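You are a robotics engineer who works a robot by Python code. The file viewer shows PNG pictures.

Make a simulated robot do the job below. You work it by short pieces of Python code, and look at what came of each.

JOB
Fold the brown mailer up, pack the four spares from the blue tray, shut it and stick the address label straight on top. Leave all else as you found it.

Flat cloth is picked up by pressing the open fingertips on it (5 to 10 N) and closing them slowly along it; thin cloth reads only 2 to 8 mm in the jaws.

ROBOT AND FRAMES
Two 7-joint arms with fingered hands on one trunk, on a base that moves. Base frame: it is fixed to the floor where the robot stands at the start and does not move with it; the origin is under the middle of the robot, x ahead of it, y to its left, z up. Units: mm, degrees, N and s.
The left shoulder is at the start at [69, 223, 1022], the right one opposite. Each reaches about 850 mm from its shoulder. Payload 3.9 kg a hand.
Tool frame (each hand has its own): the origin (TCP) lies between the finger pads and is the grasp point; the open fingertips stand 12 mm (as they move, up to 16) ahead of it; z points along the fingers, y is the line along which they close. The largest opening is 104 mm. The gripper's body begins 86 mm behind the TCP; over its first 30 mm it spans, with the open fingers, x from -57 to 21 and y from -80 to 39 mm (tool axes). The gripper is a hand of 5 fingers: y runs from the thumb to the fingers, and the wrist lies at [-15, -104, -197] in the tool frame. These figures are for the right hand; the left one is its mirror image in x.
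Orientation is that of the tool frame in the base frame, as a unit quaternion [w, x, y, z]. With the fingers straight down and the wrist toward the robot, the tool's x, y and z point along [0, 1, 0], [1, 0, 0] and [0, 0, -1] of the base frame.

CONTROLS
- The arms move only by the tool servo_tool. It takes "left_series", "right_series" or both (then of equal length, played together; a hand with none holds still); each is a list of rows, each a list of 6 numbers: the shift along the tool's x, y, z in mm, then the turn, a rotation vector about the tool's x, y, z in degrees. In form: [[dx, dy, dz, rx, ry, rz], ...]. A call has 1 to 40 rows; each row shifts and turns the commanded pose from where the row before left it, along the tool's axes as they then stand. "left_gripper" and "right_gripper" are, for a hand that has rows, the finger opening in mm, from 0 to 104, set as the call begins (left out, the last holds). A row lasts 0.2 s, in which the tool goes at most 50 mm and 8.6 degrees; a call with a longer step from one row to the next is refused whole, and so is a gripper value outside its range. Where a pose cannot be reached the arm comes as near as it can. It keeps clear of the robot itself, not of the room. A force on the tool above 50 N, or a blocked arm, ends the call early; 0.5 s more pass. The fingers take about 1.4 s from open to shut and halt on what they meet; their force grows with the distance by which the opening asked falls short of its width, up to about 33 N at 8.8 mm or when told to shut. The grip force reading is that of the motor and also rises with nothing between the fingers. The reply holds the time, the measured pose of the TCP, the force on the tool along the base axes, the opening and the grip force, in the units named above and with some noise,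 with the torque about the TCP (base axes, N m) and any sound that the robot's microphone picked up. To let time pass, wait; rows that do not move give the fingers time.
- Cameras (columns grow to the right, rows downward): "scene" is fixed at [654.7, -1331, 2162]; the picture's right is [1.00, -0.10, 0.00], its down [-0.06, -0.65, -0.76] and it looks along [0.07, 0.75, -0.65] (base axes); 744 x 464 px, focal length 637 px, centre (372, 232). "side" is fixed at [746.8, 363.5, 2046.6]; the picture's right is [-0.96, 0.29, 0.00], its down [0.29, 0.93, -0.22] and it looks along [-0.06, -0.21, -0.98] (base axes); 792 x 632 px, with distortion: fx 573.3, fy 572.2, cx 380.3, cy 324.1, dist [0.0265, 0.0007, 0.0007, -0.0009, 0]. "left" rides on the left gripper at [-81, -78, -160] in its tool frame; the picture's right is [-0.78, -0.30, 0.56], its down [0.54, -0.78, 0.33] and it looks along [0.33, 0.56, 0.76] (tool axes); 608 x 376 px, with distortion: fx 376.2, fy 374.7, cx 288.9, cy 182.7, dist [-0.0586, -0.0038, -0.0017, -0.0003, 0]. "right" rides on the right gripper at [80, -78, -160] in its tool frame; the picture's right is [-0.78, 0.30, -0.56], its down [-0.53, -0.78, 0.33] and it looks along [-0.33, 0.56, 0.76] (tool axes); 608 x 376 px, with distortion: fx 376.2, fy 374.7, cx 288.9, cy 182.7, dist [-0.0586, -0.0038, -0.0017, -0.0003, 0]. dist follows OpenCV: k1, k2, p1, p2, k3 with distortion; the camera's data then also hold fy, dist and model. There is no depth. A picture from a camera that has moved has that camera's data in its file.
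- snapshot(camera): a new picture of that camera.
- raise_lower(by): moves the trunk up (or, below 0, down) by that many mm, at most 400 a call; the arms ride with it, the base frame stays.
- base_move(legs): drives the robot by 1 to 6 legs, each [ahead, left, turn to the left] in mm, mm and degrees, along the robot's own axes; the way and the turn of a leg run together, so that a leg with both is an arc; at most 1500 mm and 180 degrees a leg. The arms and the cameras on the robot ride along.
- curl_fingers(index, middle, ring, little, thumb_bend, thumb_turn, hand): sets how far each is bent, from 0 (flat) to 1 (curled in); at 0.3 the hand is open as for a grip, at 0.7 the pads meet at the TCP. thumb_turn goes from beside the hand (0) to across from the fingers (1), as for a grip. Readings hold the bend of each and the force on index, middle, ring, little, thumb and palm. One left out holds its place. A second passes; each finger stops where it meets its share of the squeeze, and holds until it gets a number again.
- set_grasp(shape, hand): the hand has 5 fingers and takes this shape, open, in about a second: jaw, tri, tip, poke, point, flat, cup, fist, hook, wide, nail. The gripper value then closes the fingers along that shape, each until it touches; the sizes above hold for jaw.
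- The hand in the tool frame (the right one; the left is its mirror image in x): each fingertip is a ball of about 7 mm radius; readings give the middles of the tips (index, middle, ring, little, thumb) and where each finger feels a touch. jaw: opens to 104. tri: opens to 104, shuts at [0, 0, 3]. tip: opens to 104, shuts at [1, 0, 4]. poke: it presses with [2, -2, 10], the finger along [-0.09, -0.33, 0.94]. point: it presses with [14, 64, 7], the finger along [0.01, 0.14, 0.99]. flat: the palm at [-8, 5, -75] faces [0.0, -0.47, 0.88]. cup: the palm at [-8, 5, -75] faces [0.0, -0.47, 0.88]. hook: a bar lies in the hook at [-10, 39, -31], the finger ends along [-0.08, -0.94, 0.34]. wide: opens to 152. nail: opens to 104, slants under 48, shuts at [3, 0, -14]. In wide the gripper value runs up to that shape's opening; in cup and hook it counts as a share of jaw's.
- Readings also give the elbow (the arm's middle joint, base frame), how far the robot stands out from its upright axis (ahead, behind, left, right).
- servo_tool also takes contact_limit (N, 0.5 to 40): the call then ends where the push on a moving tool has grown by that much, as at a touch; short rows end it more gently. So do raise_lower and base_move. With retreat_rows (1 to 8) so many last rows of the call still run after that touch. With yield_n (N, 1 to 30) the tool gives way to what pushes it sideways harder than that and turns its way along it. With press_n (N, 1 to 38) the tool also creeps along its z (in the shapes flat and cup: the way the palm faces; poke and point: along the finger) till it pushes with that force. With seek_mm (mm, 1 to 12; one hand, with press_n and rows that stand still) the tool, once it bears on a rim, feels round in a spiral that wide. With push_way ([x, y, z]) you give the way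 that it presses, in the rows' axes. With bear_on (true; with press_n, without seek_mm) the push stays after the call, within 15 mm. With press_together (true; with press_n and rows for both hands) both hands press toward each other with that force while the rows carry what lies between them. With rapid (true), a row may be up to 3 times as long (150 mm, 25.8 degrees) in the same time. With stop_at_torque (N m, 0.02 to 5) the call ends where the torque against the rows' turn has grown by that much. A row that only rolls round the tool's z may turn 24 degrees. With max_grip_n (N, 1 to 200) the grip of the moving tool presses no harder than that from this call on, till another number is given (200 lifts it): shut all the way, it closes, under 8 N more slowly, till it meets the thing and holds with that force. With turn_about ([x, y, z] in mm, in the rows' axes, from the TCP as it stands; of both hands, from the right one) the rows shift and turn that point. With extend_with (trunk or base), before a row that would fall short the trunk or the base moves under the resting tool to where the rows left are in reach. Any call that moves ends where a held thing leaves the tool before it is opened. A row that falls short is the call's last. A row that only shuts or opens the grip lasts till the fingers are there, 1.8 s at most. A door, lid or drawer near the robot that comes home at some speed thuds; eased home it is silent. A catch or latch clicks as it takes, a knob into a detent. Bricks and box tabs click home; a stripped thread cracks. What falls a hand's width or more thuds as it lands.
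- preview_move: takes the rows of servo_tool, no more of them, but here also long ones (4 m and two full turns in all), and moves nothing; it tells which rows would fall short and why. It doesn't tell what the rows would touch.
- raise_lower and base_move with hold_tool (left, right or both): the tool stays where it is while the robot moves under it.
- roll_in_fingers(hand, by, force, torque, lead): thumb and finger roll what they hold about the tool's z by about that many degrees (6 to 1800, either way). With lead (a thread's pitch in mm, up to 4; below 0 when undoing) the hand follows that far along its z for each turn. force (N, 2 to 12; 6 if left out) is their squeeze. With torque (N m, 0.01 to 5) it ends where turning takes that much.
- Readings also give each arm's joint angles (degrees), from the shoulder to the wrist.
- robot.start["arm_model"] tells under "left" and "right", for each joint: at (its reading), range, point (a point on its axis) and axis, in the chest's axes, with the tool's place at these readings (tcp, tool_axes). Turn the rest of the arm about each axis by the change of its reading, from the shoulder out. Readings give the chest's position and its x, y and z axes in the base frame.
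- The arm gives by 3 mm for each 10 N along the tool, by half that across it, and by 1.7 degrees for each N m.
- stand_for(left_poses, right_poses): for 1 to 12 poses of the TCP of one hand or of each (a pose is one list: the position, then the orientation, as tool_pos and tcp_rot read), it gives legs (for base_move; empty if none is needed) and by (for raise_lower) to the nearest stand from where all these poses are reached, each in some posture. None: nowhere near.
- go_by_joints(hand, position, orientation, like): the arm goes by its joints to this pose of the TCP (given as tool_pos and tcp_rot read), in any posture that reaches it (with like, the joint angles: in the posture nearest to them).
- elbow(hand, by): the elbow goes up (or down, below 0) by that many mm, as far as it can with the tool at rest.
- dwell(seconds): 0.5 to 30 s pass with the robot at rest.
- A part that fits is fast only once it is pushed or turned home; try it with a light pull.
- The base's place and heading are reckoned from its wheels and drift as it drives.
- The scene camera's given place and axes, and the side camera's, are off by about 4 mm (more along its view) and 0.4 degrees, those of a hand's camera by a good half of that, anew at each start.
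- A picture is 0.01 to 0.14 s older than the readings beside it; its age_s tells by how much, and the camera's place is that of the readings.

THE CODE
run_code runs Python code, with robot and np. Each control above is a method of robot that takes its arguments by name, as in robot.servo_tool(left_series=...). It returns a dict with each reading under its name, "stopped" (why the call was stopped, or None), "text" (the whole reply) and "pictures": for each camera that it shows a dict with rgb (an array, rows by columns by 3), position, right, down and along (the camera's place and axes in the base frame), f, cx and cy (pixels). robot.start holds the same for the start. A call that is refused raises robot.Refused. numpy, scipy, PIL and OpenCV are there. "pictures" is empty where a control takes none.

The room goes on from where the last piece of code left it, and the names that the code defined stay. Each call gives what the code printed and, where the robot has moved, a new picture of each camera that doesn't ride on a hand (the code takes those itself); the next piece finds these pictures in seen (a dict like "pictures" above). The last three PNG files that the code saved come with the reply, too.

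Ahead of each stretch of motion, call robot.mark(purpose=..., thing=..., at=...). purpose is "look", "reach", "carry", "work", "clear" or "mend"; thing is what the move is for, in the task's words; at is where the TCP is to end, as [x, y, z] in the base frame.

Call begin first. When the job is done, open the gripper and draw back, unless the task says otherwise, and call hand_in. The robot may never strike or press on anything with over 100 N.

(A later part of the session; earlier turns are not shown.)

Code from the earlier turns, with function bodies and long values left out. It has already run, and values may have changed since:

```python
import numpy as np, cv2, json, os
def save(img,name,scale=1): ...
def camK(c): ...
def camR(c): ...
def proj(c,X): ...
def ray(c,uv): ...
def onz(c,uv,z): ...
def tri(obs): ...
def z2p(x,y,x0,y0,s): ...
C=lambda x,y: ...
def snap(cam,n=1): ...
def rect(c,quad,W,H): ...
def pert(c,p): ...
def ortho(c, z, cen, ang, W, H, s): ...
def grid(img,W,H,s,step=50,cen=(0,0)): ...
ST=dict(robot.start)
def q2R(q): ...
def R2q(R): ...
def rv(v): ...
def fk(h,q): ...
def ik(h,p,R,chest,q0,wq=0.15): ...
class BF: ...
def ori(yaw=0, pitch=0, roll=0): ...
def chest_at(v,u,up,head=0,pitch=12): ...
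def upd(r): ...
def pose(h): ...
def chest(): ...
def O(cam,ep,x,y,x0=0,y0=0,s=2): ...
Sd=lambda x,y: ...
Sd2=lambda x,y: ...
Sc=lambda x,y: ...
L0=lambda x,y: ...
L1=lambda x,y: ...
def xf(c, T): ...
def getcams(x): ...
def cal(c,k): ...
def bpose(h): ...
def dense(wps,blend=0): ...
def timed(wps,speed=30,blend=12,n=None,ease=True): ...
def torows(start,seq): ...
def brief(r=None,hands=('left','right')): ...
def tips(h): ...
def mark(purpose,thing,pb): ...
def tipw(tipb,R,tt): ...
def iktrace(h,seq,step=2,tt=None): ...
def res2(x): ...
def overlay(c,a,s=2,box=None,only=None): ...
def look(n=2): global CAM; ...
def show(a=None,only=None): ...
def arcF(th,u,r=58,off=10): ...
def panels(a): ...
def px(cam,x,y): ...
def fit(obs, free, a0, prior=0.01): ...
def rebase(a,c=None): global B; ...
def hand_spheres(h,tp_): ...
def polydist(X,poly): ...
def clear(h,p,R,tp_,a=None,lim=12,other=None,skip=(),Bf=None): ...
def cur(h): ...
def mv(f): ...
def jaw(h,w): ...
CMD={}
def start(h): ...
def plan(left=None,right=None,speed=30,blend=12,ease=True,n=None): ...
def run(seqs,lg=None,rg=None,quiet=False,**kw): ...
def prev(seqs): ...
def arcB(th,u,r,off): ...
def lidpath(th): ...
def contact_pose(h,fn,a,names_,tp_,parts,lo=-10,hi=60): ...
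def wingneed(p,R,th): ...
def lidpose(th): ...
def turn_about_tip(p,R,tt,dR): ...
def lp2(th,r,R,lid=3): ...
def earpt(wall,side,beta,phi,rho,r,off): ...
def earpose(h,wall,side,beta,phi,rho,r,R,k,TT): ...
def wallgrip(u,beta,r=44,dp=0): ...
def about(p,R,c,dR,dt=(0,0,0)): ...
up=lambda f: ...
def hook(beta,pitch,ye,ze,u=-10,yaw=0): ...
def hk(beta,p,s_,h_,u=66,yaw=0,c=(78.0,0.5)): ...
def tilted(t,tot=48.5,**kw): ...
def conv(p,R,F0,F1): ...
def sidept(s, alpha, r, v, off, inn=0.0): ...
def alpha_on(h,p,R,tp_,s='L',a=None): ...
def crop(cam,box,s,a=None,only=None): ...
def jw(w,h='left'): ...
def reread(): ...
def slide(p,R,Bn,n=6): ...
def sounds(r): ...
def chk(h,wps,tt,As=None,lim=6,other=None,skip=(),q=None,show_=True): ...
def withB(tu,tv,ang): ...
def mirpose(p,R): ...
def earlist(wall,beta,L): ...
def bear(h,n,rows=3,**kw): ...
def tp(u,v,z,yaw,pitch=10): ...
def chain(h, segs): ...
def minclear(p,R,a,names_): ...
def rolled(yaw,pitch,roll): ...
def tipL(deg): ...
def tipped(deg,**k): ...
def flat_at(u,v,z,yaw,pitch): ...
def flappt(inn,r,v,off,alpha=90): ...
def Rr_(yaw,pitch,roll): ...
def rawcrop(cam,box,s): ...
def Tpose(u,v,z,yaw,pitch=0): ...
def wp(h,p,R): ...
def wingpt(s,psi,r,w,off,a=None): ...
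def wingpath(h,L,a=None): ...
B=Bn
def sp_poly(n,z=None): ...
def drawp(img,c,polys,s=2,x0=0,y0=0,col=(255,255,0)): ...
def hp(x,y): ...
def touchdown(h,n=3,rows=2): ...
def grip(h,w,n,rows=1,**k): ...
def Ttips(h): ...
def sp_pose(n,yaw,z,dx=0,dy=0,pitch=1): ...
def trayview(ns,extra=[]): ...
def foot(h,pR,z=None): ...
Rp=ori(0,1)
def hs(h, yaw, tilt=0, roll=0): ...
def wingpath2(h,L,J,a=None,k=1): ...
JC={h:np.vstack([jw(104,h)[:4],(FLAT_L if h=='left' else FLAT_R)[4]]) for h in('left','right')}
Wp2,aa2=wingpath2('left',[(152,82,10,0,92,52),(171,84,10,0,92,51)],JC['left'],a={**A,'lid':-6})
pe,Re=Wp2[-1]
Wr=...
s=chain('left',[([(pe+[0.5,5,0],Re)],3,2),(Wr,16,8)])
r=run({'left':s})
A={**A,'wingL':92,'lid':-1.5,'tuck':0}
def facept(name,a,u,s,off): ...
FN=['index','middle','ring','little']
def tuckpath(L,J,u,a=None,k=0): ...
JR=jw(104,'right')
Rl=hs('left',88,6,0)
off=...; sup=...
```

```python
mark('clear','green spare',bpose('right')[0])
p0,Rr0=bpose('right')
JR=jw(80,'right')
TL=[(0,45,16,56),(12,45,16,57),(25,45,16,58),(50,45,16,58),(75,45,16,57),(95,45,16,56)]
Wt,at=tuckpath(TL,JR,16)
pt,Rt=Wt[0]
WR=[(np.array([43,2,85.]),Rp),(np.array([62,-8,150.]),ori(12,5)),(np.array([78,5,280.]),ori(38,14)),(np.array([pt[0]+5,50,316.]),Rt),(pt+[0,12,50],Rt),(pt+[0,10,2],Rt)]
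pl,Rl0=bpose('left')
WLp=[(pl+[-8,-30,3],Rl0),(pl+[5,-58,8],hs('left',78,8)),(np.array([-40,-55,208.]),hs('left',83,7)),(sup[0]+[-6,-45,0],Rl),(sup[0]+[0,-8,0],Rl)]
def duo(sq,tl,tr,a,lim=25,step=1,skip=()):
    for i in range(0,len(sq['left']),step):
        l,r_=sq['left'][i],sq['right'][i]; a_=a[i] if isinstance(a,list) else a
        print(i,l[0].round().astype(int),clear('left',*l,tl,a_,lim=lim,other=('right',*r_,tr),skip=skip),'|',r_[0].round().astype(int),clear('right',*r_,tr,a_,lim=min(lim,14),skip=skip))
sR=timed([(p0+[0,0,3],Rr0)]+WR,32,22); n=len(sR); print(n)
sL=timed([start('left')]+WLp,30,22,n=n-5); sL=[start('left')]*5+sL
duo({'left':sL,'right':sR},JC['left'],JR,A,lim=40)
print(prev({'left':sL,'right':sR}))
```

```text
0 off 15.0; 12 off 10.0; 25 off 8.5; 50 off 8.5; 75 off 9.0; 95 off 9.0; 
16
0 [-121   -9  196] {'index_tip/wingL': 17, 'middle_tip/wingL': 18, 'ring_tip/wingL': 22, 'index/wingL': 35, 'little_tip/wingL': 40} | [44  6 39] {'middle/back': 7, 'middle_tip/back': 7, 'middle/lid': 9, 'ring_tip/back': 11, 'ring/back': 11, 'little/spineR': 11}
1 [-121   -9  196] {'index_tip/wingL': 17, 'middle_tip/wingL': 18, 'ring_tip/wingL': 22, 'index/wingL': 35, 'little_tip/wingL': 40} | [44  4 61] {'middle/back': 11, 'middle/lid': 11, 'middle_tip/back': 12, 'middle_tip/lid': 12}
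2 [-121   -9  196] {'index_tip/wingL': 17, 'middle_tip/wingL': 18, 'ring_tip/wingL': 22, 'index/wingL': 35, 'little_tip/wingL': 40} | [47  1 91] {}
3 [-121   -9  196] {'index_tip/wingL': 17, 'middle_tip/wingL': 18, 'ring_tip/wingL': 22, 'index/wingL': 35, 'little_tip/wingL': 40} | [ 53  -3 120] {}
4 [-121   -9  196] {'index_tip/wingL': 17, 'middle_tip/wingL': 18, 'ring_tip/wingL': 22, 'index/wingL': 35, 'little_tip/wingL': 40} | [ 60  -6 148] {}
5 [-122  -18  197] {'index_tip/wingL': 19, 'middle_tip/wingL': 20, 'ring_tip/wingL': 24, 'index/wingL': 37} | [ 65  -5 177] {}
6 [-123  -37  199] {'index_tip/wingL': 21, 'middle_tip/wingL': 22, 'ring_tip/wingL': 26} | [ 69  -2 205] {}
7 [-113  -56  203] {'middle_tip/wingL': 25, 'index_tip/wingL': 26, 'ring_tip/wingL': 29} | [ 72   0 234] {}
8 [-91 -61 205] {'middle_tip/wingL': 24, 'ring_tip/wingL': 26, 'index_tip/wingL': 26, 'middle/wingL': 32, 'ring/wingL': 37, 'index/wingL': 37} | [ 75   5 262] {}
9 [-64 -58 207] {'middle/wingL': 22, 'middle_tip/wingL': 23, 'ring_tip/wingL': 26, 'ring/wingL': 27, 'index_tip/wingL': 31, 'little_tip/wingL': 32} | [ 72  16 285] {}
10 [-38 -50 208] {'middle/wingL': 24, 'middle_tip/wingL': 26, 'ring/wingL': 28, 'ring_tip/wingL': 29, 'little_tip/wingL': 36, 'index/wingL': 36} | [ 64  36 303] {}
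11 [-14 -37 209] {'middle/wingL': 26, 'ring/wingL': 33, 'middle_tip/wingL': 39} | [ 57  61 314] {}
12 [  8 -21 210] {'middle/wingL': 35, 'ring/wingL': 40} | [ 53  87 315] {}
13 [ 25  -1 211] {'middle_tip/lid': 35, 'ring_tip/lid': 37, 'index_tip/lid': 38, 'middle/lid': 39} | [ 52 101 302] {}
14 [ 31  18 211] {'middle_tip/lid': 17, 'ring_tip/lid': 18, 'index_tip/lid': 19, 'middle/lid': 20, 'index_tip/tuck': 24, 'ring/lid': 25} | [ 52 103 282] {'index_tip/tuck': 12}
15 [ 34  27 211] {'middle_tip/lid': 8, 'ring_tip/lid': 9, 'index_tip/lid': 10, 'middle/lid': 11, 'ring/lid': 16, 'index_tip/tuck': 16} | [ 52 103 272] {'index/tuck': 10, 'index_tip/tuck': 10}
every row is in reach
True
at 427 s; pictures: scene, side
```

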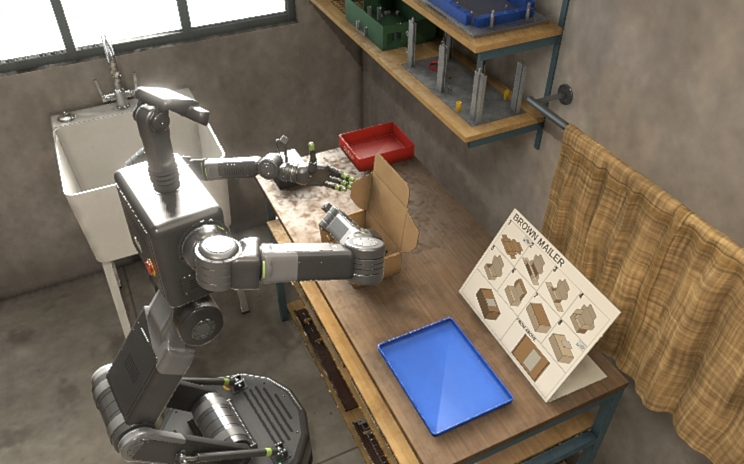

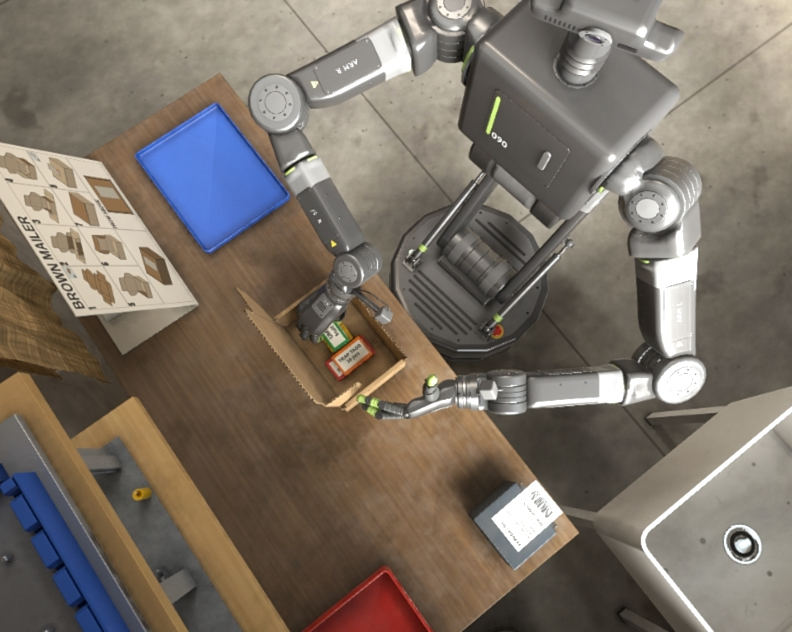

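```python
p0,Rr0=bpose('right')
mark('clear','green spare',p0+[0,0,3])
r=upd(robot.servo_tool(right_series=[list(Rr0.T@np.array([0,0,3.5]))+[0,0,0]])); CMD.pop('right',None); brief(r,['right'])
r=grip('right',52,200); brief(r,['right']); sounds(r)
look(1); save(crop('right',(0,0,608,376),2),'c.png')
```

```text
# right_touch: [[6.3, 15.8, 4.1], [-10.3, 15.8, 3.8], [-26.3, 15.2, -0.2], -, [1.3, -27.9, 5.7]]
  # right joints allow a turn about the tool's z of: [130.0, -60.0]
  # stops so far: 1, the hardest at 52 N
right p [44.3  7.3 25.7] F [0.5 0.6 7.4] w 31.0 ff [7.5, 2.9, 2.0, 0.0, 19.1, 0.1] q [  82.   25. -108.   99.   38.  -70.   98.]
  # left_mean force: [-0.27, -0.19, -0.29]
  # right_mean force: [0.03, 0.06, 0.57]
  # right joints allow a turn about the tool's z of: [120.0, -50.0]
  # stops so far: 1, the hardest at 52 N
right p [42.7  8.1 25.8] F [-0.3  0.5  0. ] w 51.2 ff [0.1, 0.0, 0.0, 0.0, 0.0, 0.1] q [  82.   25. -108.   99.   38.  -70.   98.]
at 429 s; pictures: scene, side, c.png
```

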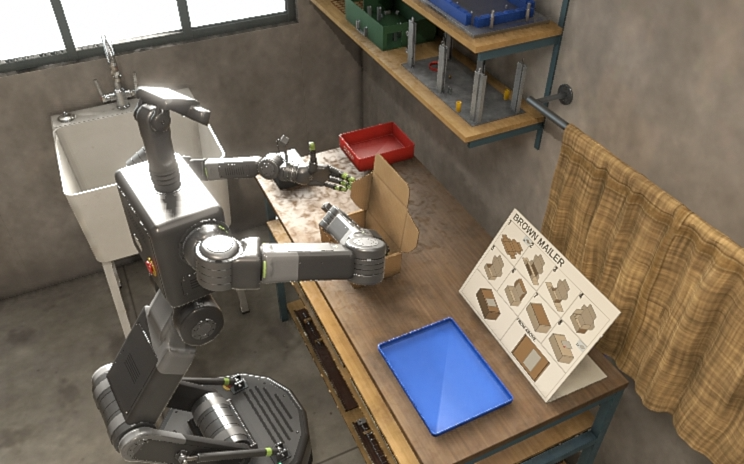

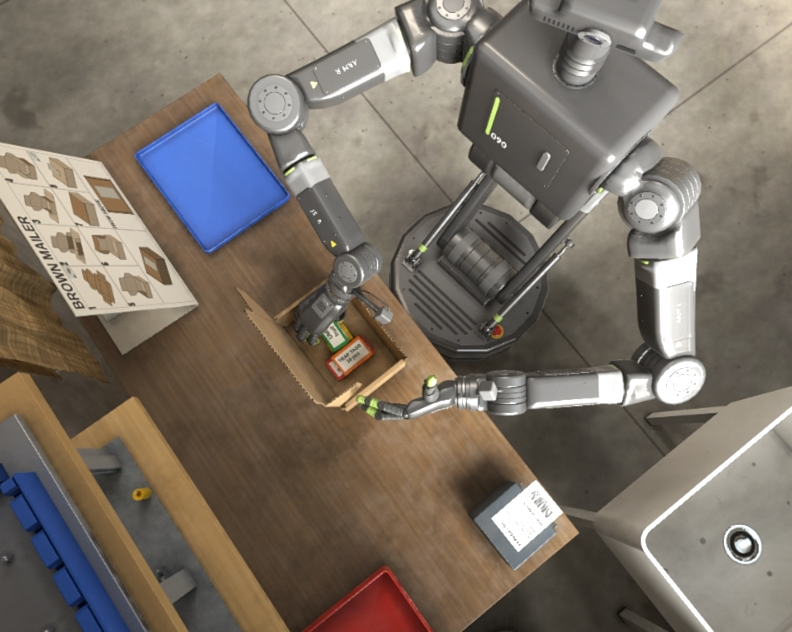

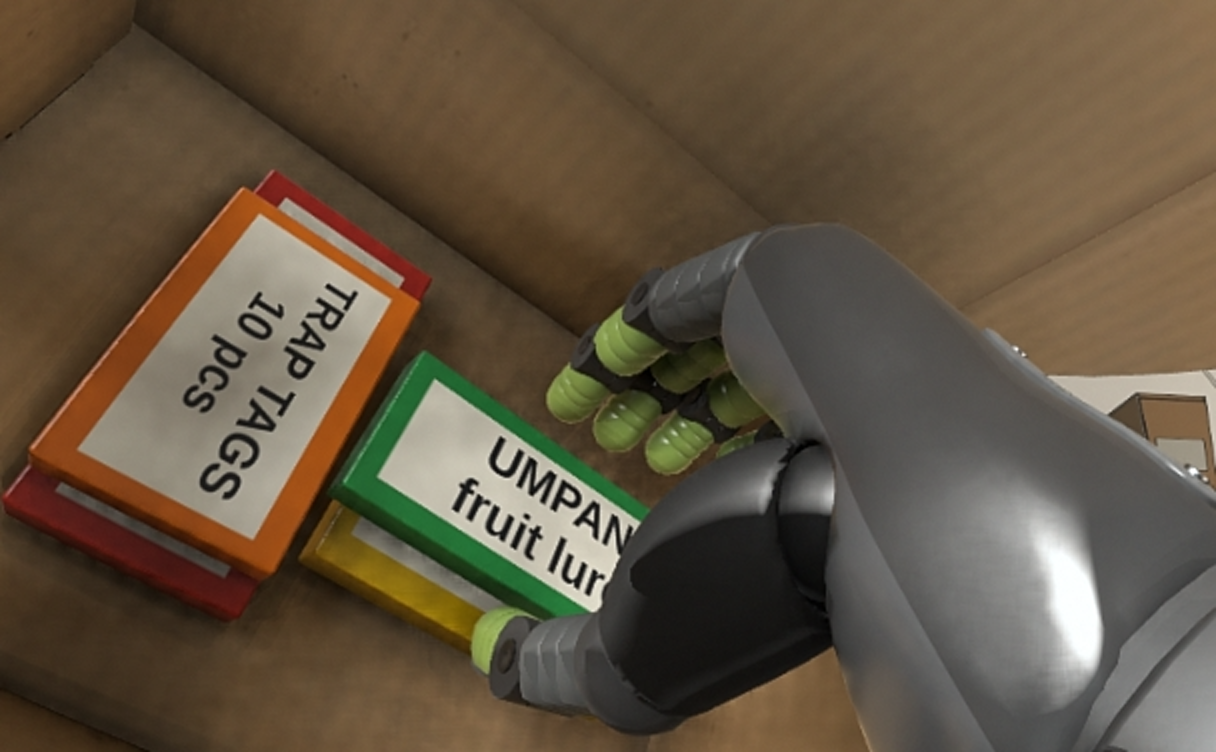

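```python
WR[0]=(np.array([42,0,80.]),Rp)
sR=timed([start('right')]+WR,30,22); n=len(sR)
sL=[start('left')]*5+timed([start('left')]+WLp,30,22,n=n-5)
mark('reach','brown mailer',WR[-1][0])
r=run({'left':sL,'right':sR},rg=80); sounds(r); print(tips('left'),tips('right'),sep='\n')
look(2); show(A)
```

```text
left off aim by [ 0.7 -4.  -0.1]
right off aim by [ 0.7 -2.8 -3.1]
  # left joints allow a turn about the tool's z of: [330.0, -140.0]
  # right joints allow a turn about the tool's z of: [170.0, -90.0]
  # stops so far: 1, the hardest at 52 N
left p [ 34.3  23.2 211.1] F [-0.   0.4  0. ] w 157.2 ff [0.1, 0.1, 0.1, 0.0, 0.0, 0.0] q [ 21.   8. -32. 108.   9. -36. 101.]
right p [ 52.3 100.6 268.8] F [-0.4 -0.8  0.3] w 82.8 ff [0.0, 0.1, 0.0, 0.1, 0.1, 0.0] q [102.  39. -97.  90.  83. -38.  19.]
[[ 12.1  76.4 212.3]
 [ 12.   76.3 194.5]
 [  8.4  73.6 178.2]
 [ -7.8  59.7 162.9]
 [-25.4 -45.9 326.7]]
[[ 15.7 128.7 276.7]
 [ 27.1 141.4 277.8]
 [ 37.8 152.  282.3]
 [ 53.4 158.2 295.1]
 [ 83.3  68.9 253.2]]
at 434 s; pictures: scene, side, a.png, b.png, c.png
```

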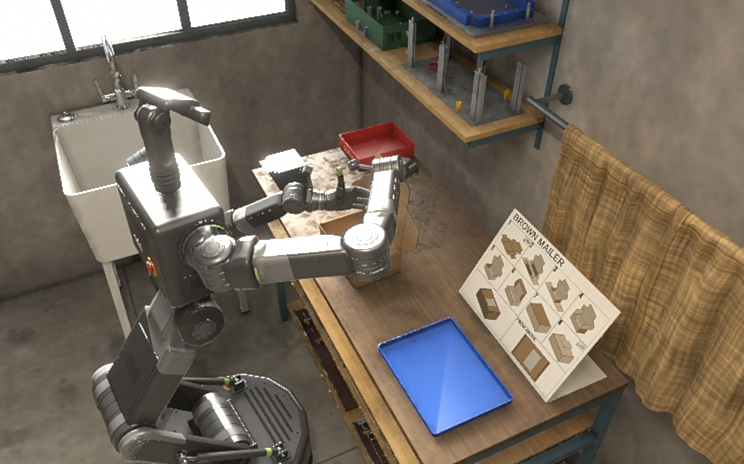

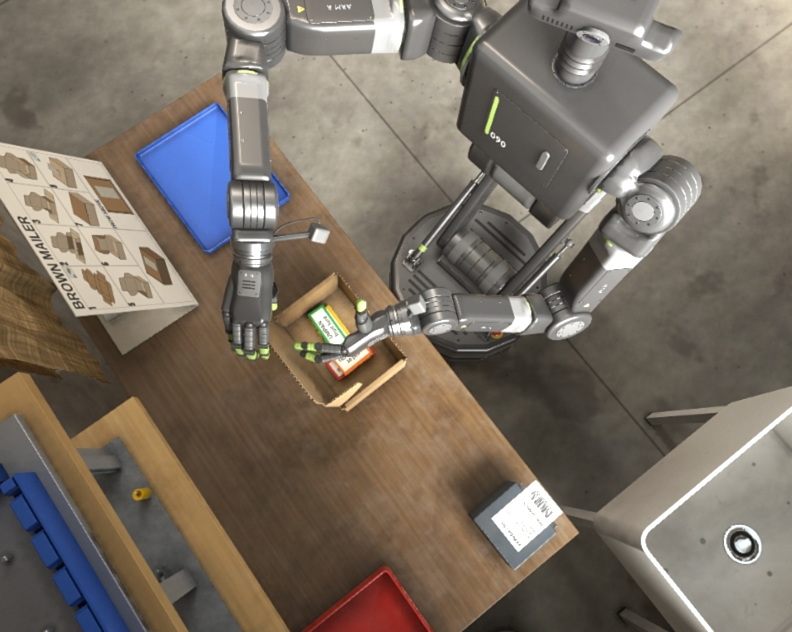

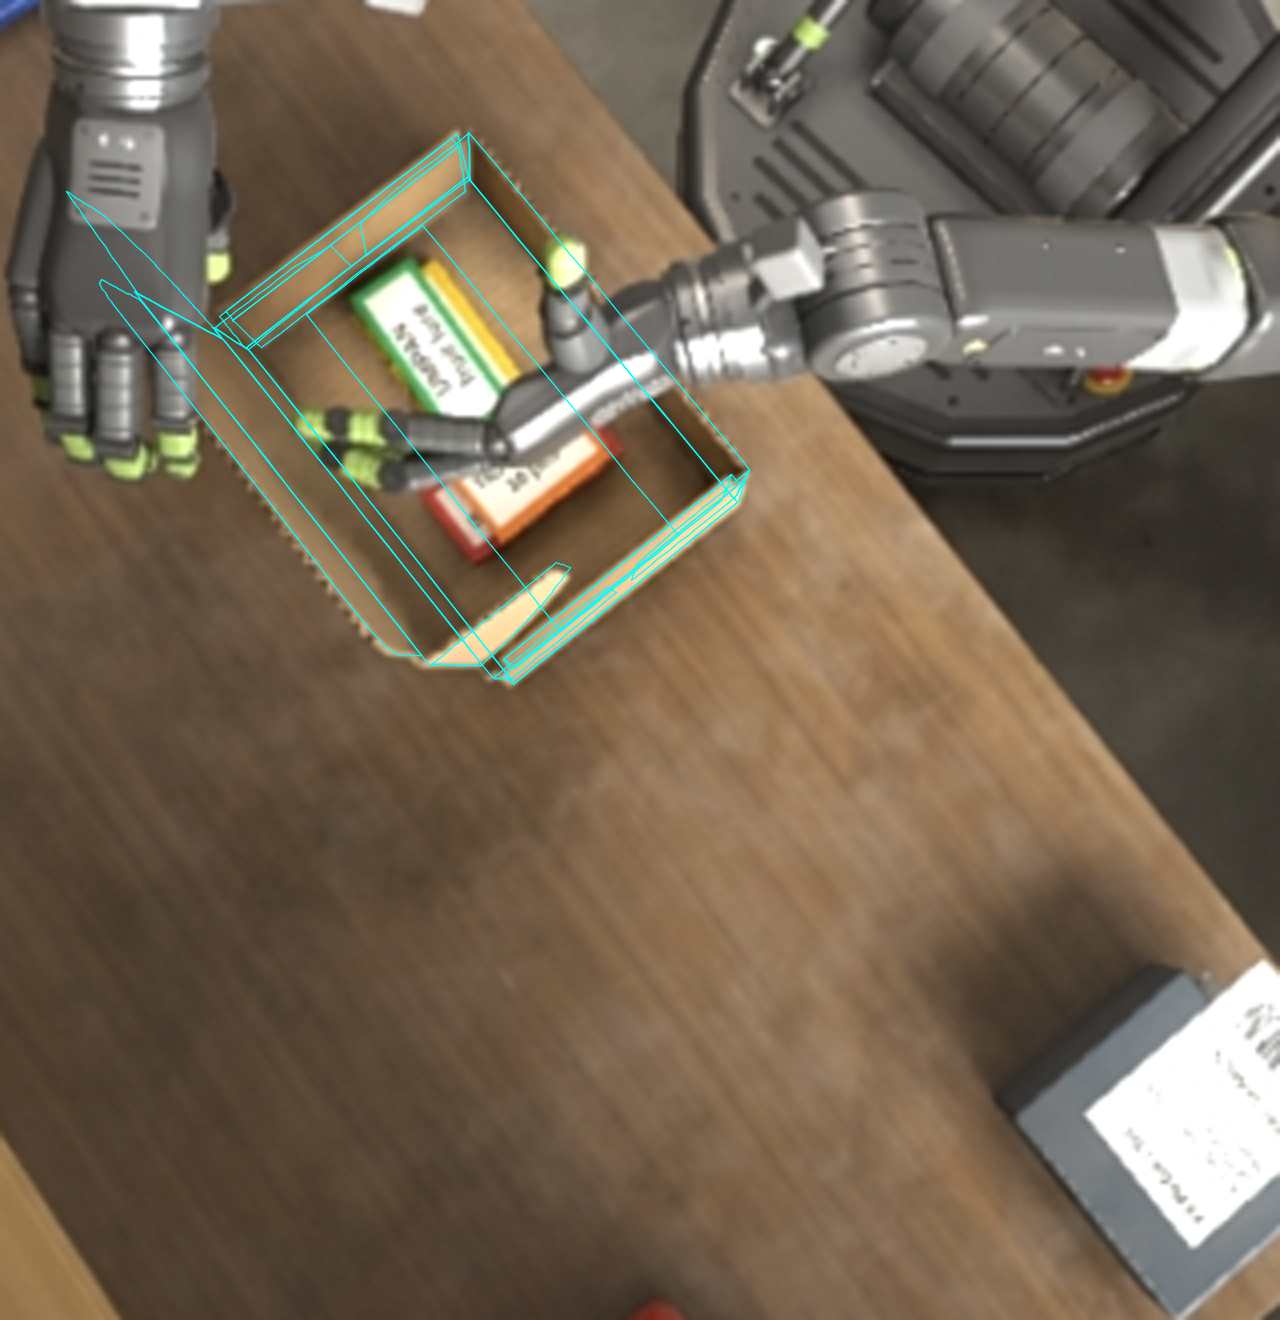

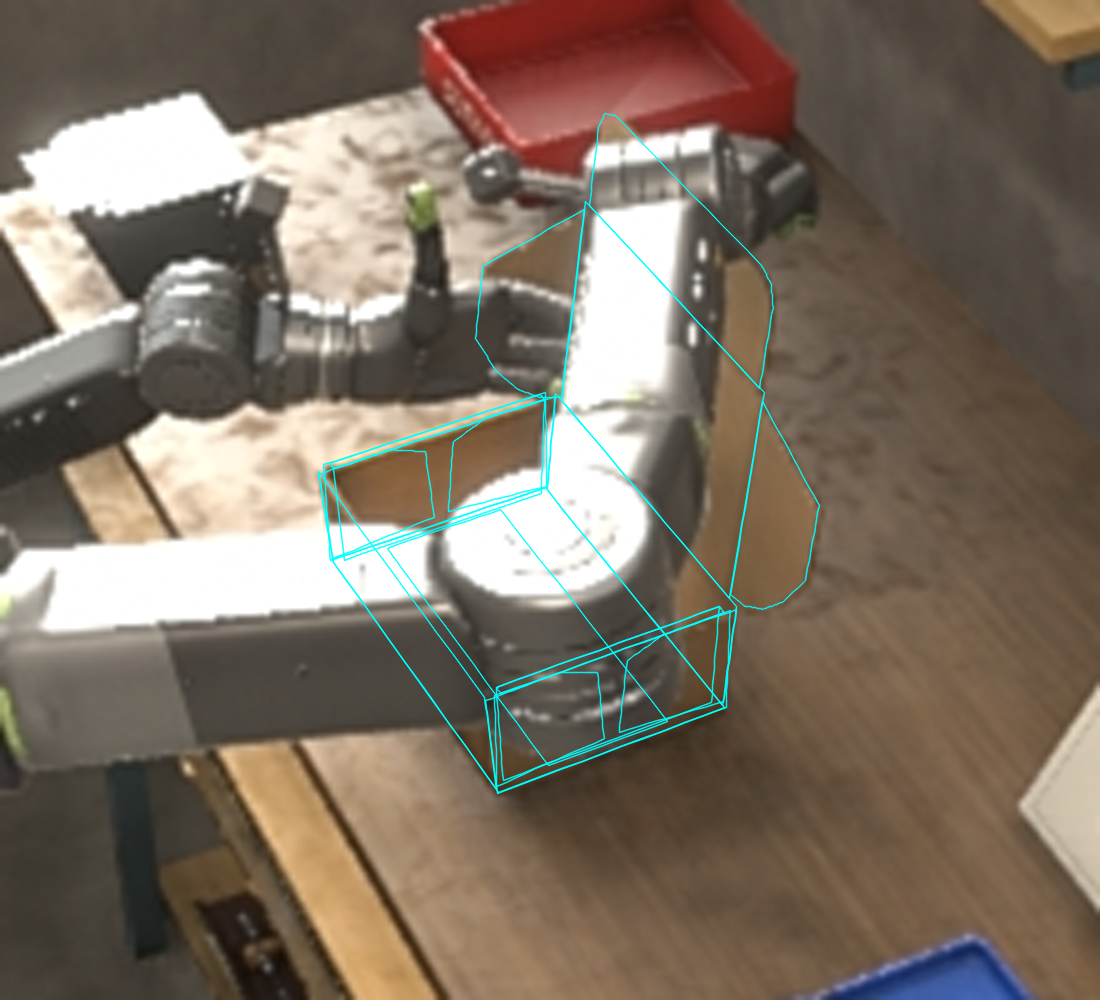

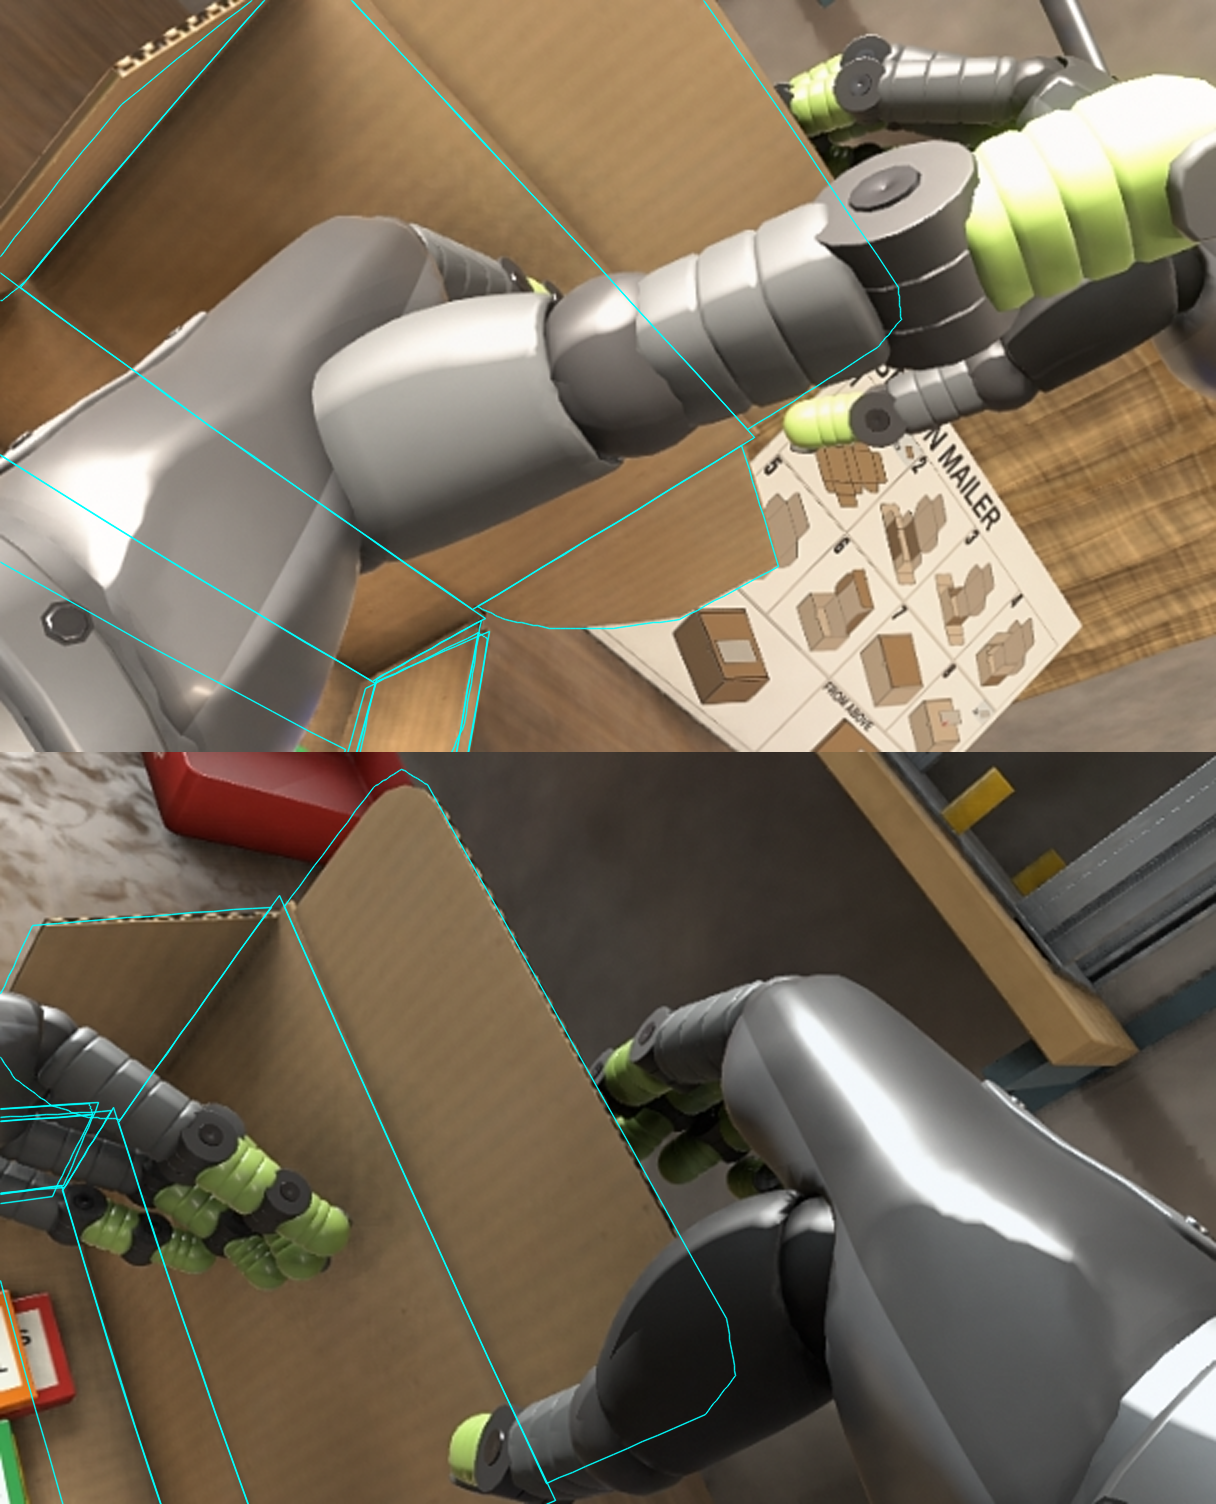

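```python
pl,Rl1=bpose('left')
TL=[(0,45,16,56),(12,45,16,57),(24,45,16,57),(36,45,16,57),(50,45,16,57),(65,45,16,57),(80,45,16,56),(95,45,16,55)]
JR=np.array(ST['right_fingertips'])
Wt,at=tuckpath(TL,JR,14)
sL=timed([start('left'),(pl+[1,16,1],Rl1)],6,2,n=3,ease=False)
sR=[start('right')]+timed([start('right')]+Wt[:4],8,4)
sL=sL+[sL[-1]]*(len(sR)-3)
mark('work','brown mailer',Wt[-1][0])
r=run({'left':sL,'right':sR}); sounds(r); print(tips('left'),tips('right'),sep='\n')
look(1); show(at[3])
```

```text
0 off 15.5; 12 off 10.0; 24 off 9.0; 36 off 9.0; 50 off 9.0; 65 off 9.0; 80 off 9.0; 95 off 9.0; 
right off aim by [-1.3  2.6 -0.8]
  # left_touch: [[-11.8, 63.5, 8.1], [7.2, 71.7, 2.7], -, -, -]
  # right_touch: [[8.6, 44.6, 5.1], -, -, -, -]
  # left joints allow a turn about the tool's z of: [330.0, -140.0]
  # right joints allow a turn about the tool's z of: [160.0, -170.0]
  # stops so far: 1, the hardest at 52 N
left p [ 35.7  39.9 211.6] F [ 1.3 -6.  -1.3] w 155.9 ff [4.4, 1.7, 0.0, 0.0, 0.0, 0.1] q [ 23.   7. -32. 105.  10. -35. 101.]
right p [ 48.3  55.  270.4] F [-1.6  5.4  0.6] w 81.9 ff [5.0, 0.0, 0.1, 0.0, 0.0, 0.1] q [ 105.   43. -100.  102.   75.  -39.   32.]
[[ 12.7  92.8 214.8]
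 [  9.   97.7 194.5]
 [  9.2  89.4 178.2]
 [ -6.6  76.1 163.3]
 [-23.8 -29.9 327. ]]
[[  9.7  85.1 280.7]
 [ 23.3  95.9 279.9]
 [ 34.  106.4 284.3]
 [ 49.  113.7 296.9]
 [ 79.   23.3 254.3]]
at 437 s; pictures: scene, side, a.png, b.png, c.png
```

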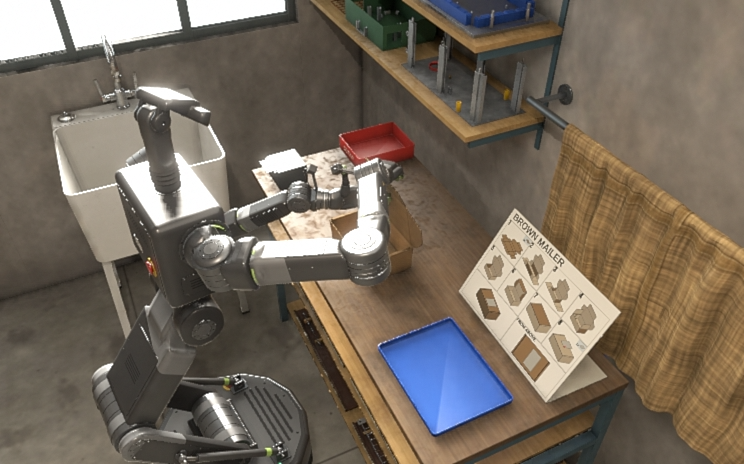

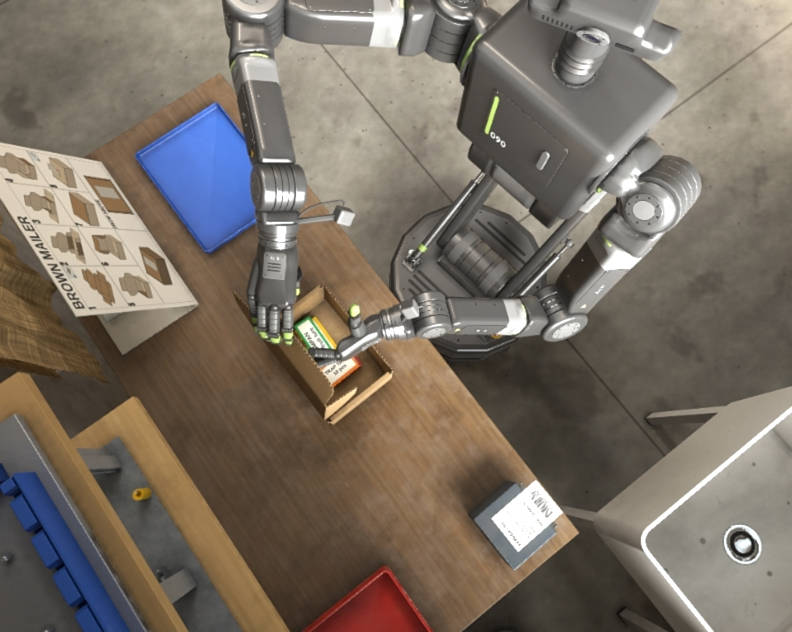

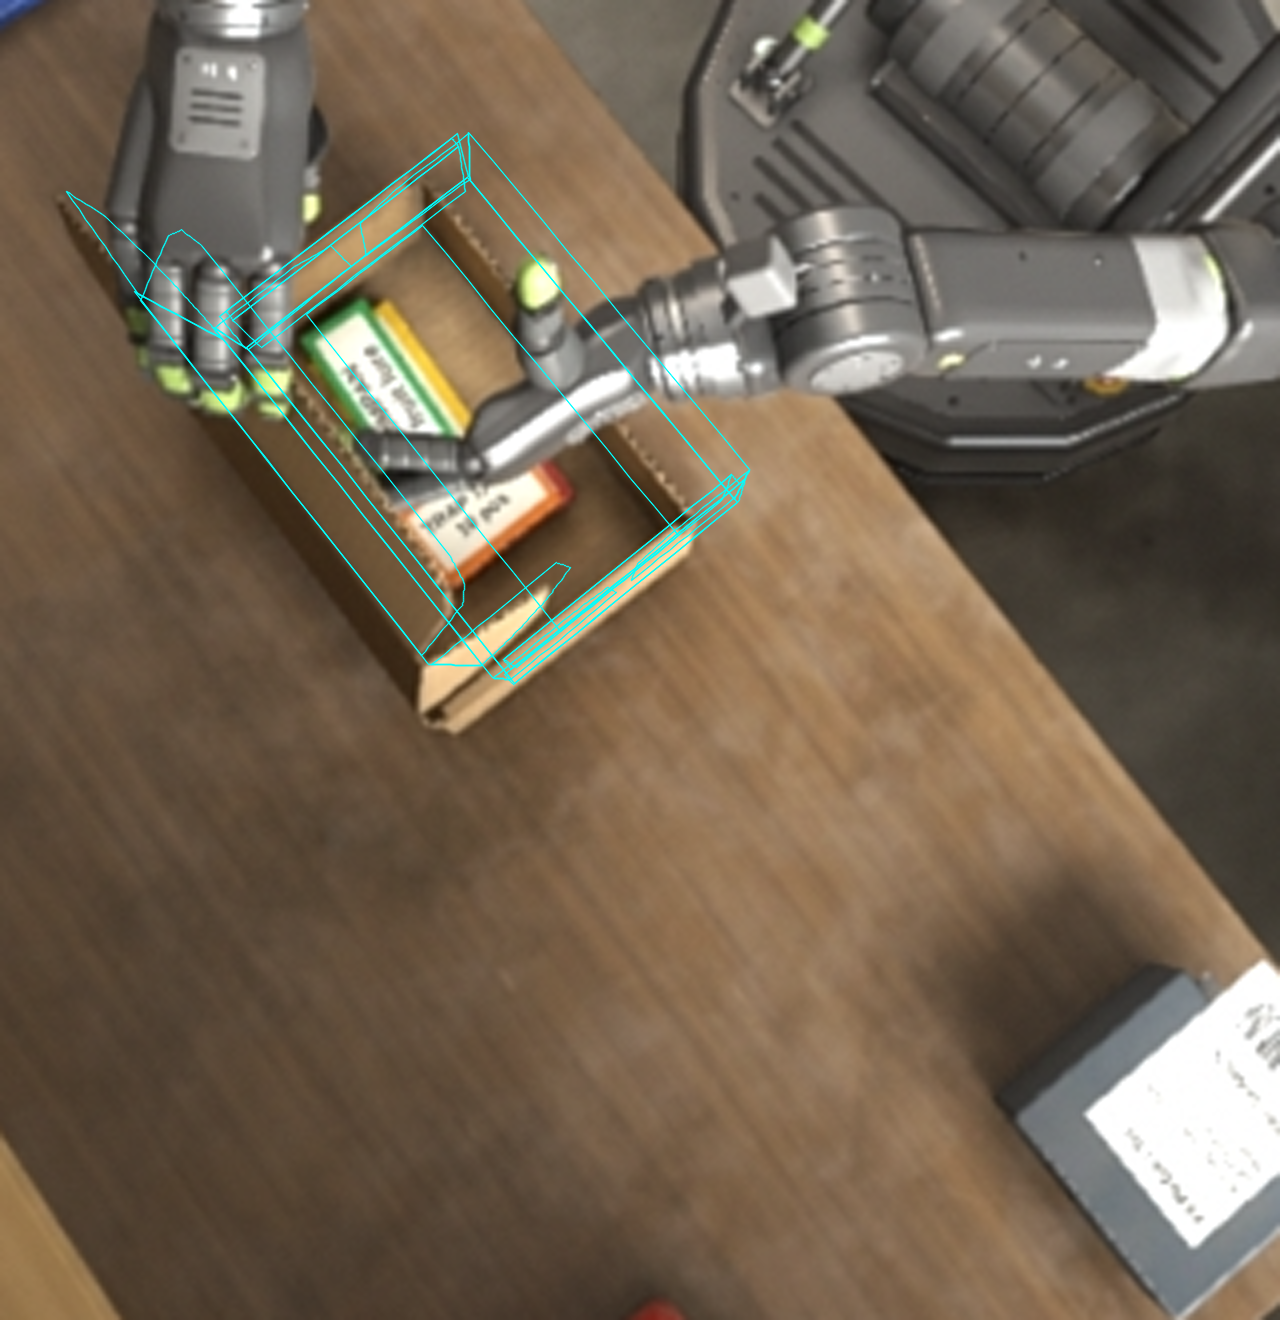

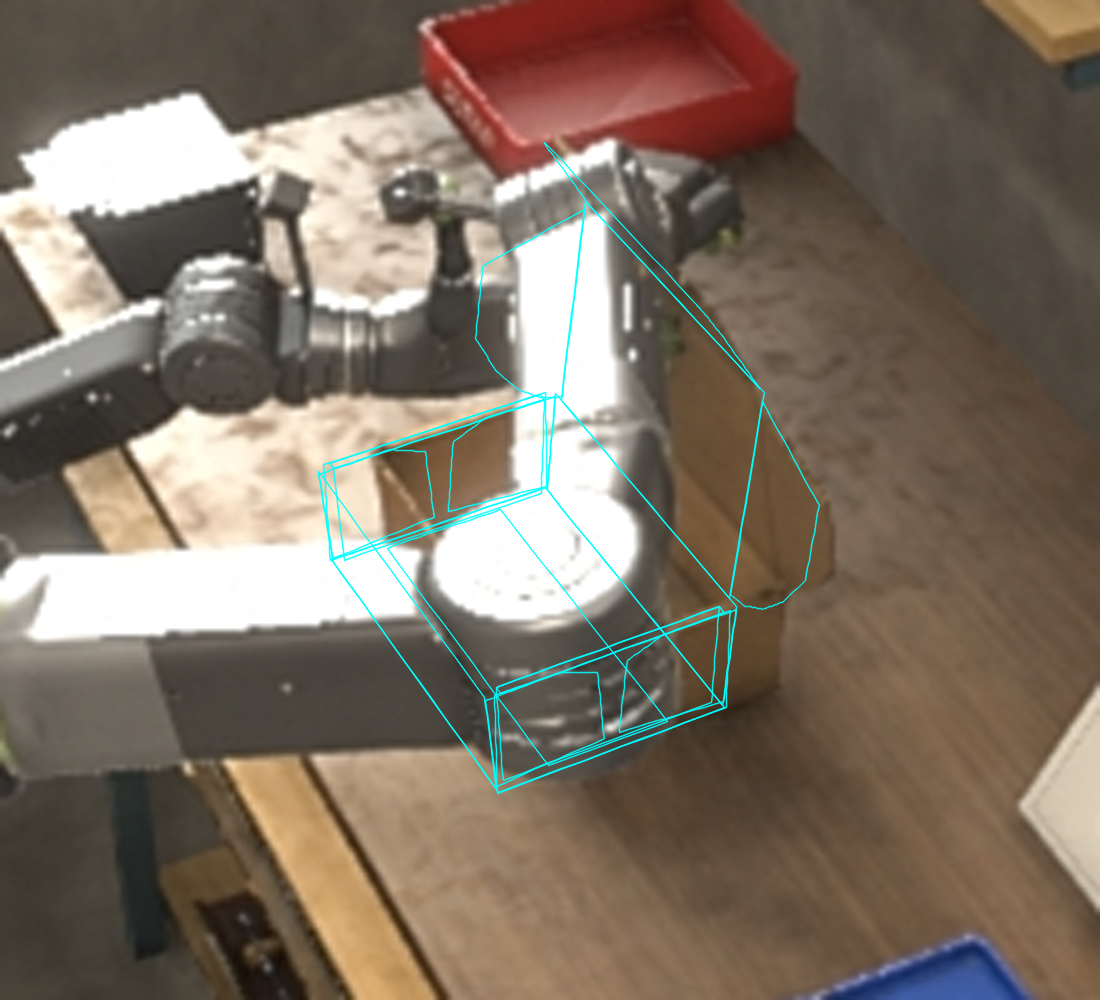

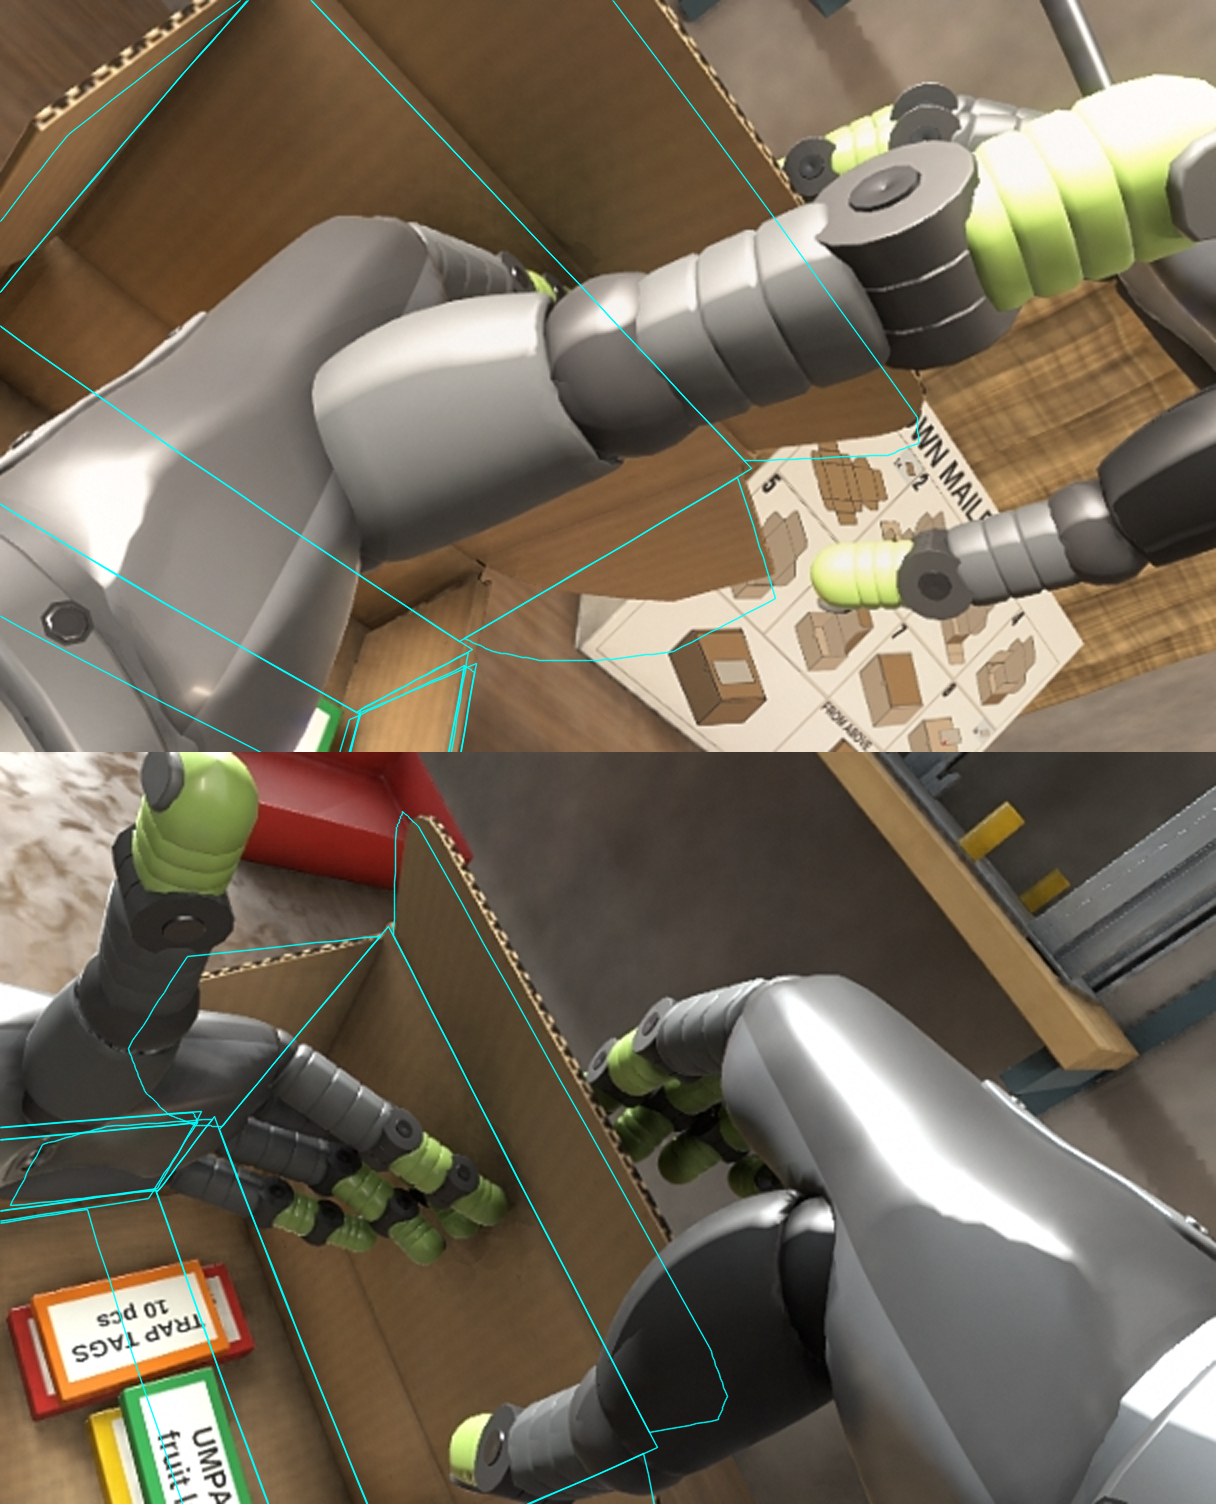

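```python
obs=[('side','sideL',1,690,535),('side','sideL',2,443,729),('side','front',2,428,186),('side','lid',3,424,665),('side','wingR',5,58,205),('scene','back',1,777,686),('scene','back',2,784,592),('right','lid',3,390,928),('left','lid',2,758,447),('left','lid',1,478,565),('right','tuck',(4,5),530,970),('right','tuck',(4,5),650,1200),('left','tuck',(4,5),730,100),('scene','front',3,376,455),('left','wingR',5,772,570)]
A1=fit(obs,['du','dv','yaw','lid','tuck','rx','back'],{**A,'dv':42,'lid':16,'tuck':14})
show(A1)
```

```text
{'front': 85.5, 'du': -3.6, 'dv': 43.1, 'yaw': -0.2, 'back': 86.1, 'lid': 7.4, 'frontL': 90, 'frontR': 90, 'rx': 3.4, 'dz': 0, 'wingL': 92, 'backL': 90, 'ry': -0.2, 'sideL': 90, 'sideR': 90, 'inL': 180, 'spL': 0, 'wingR': 0, 'backR': 90, 'inR': 180, 'spR': 0, 'tuck': 20.5}
res [0.3 0.8 3.1 2.2 1.3 2.7 3.  8.6 3.6 1.6 0.5 4.4 1.7 0.7 3.3]
at 437 s; pictures: a.png, b.png, c.png
```

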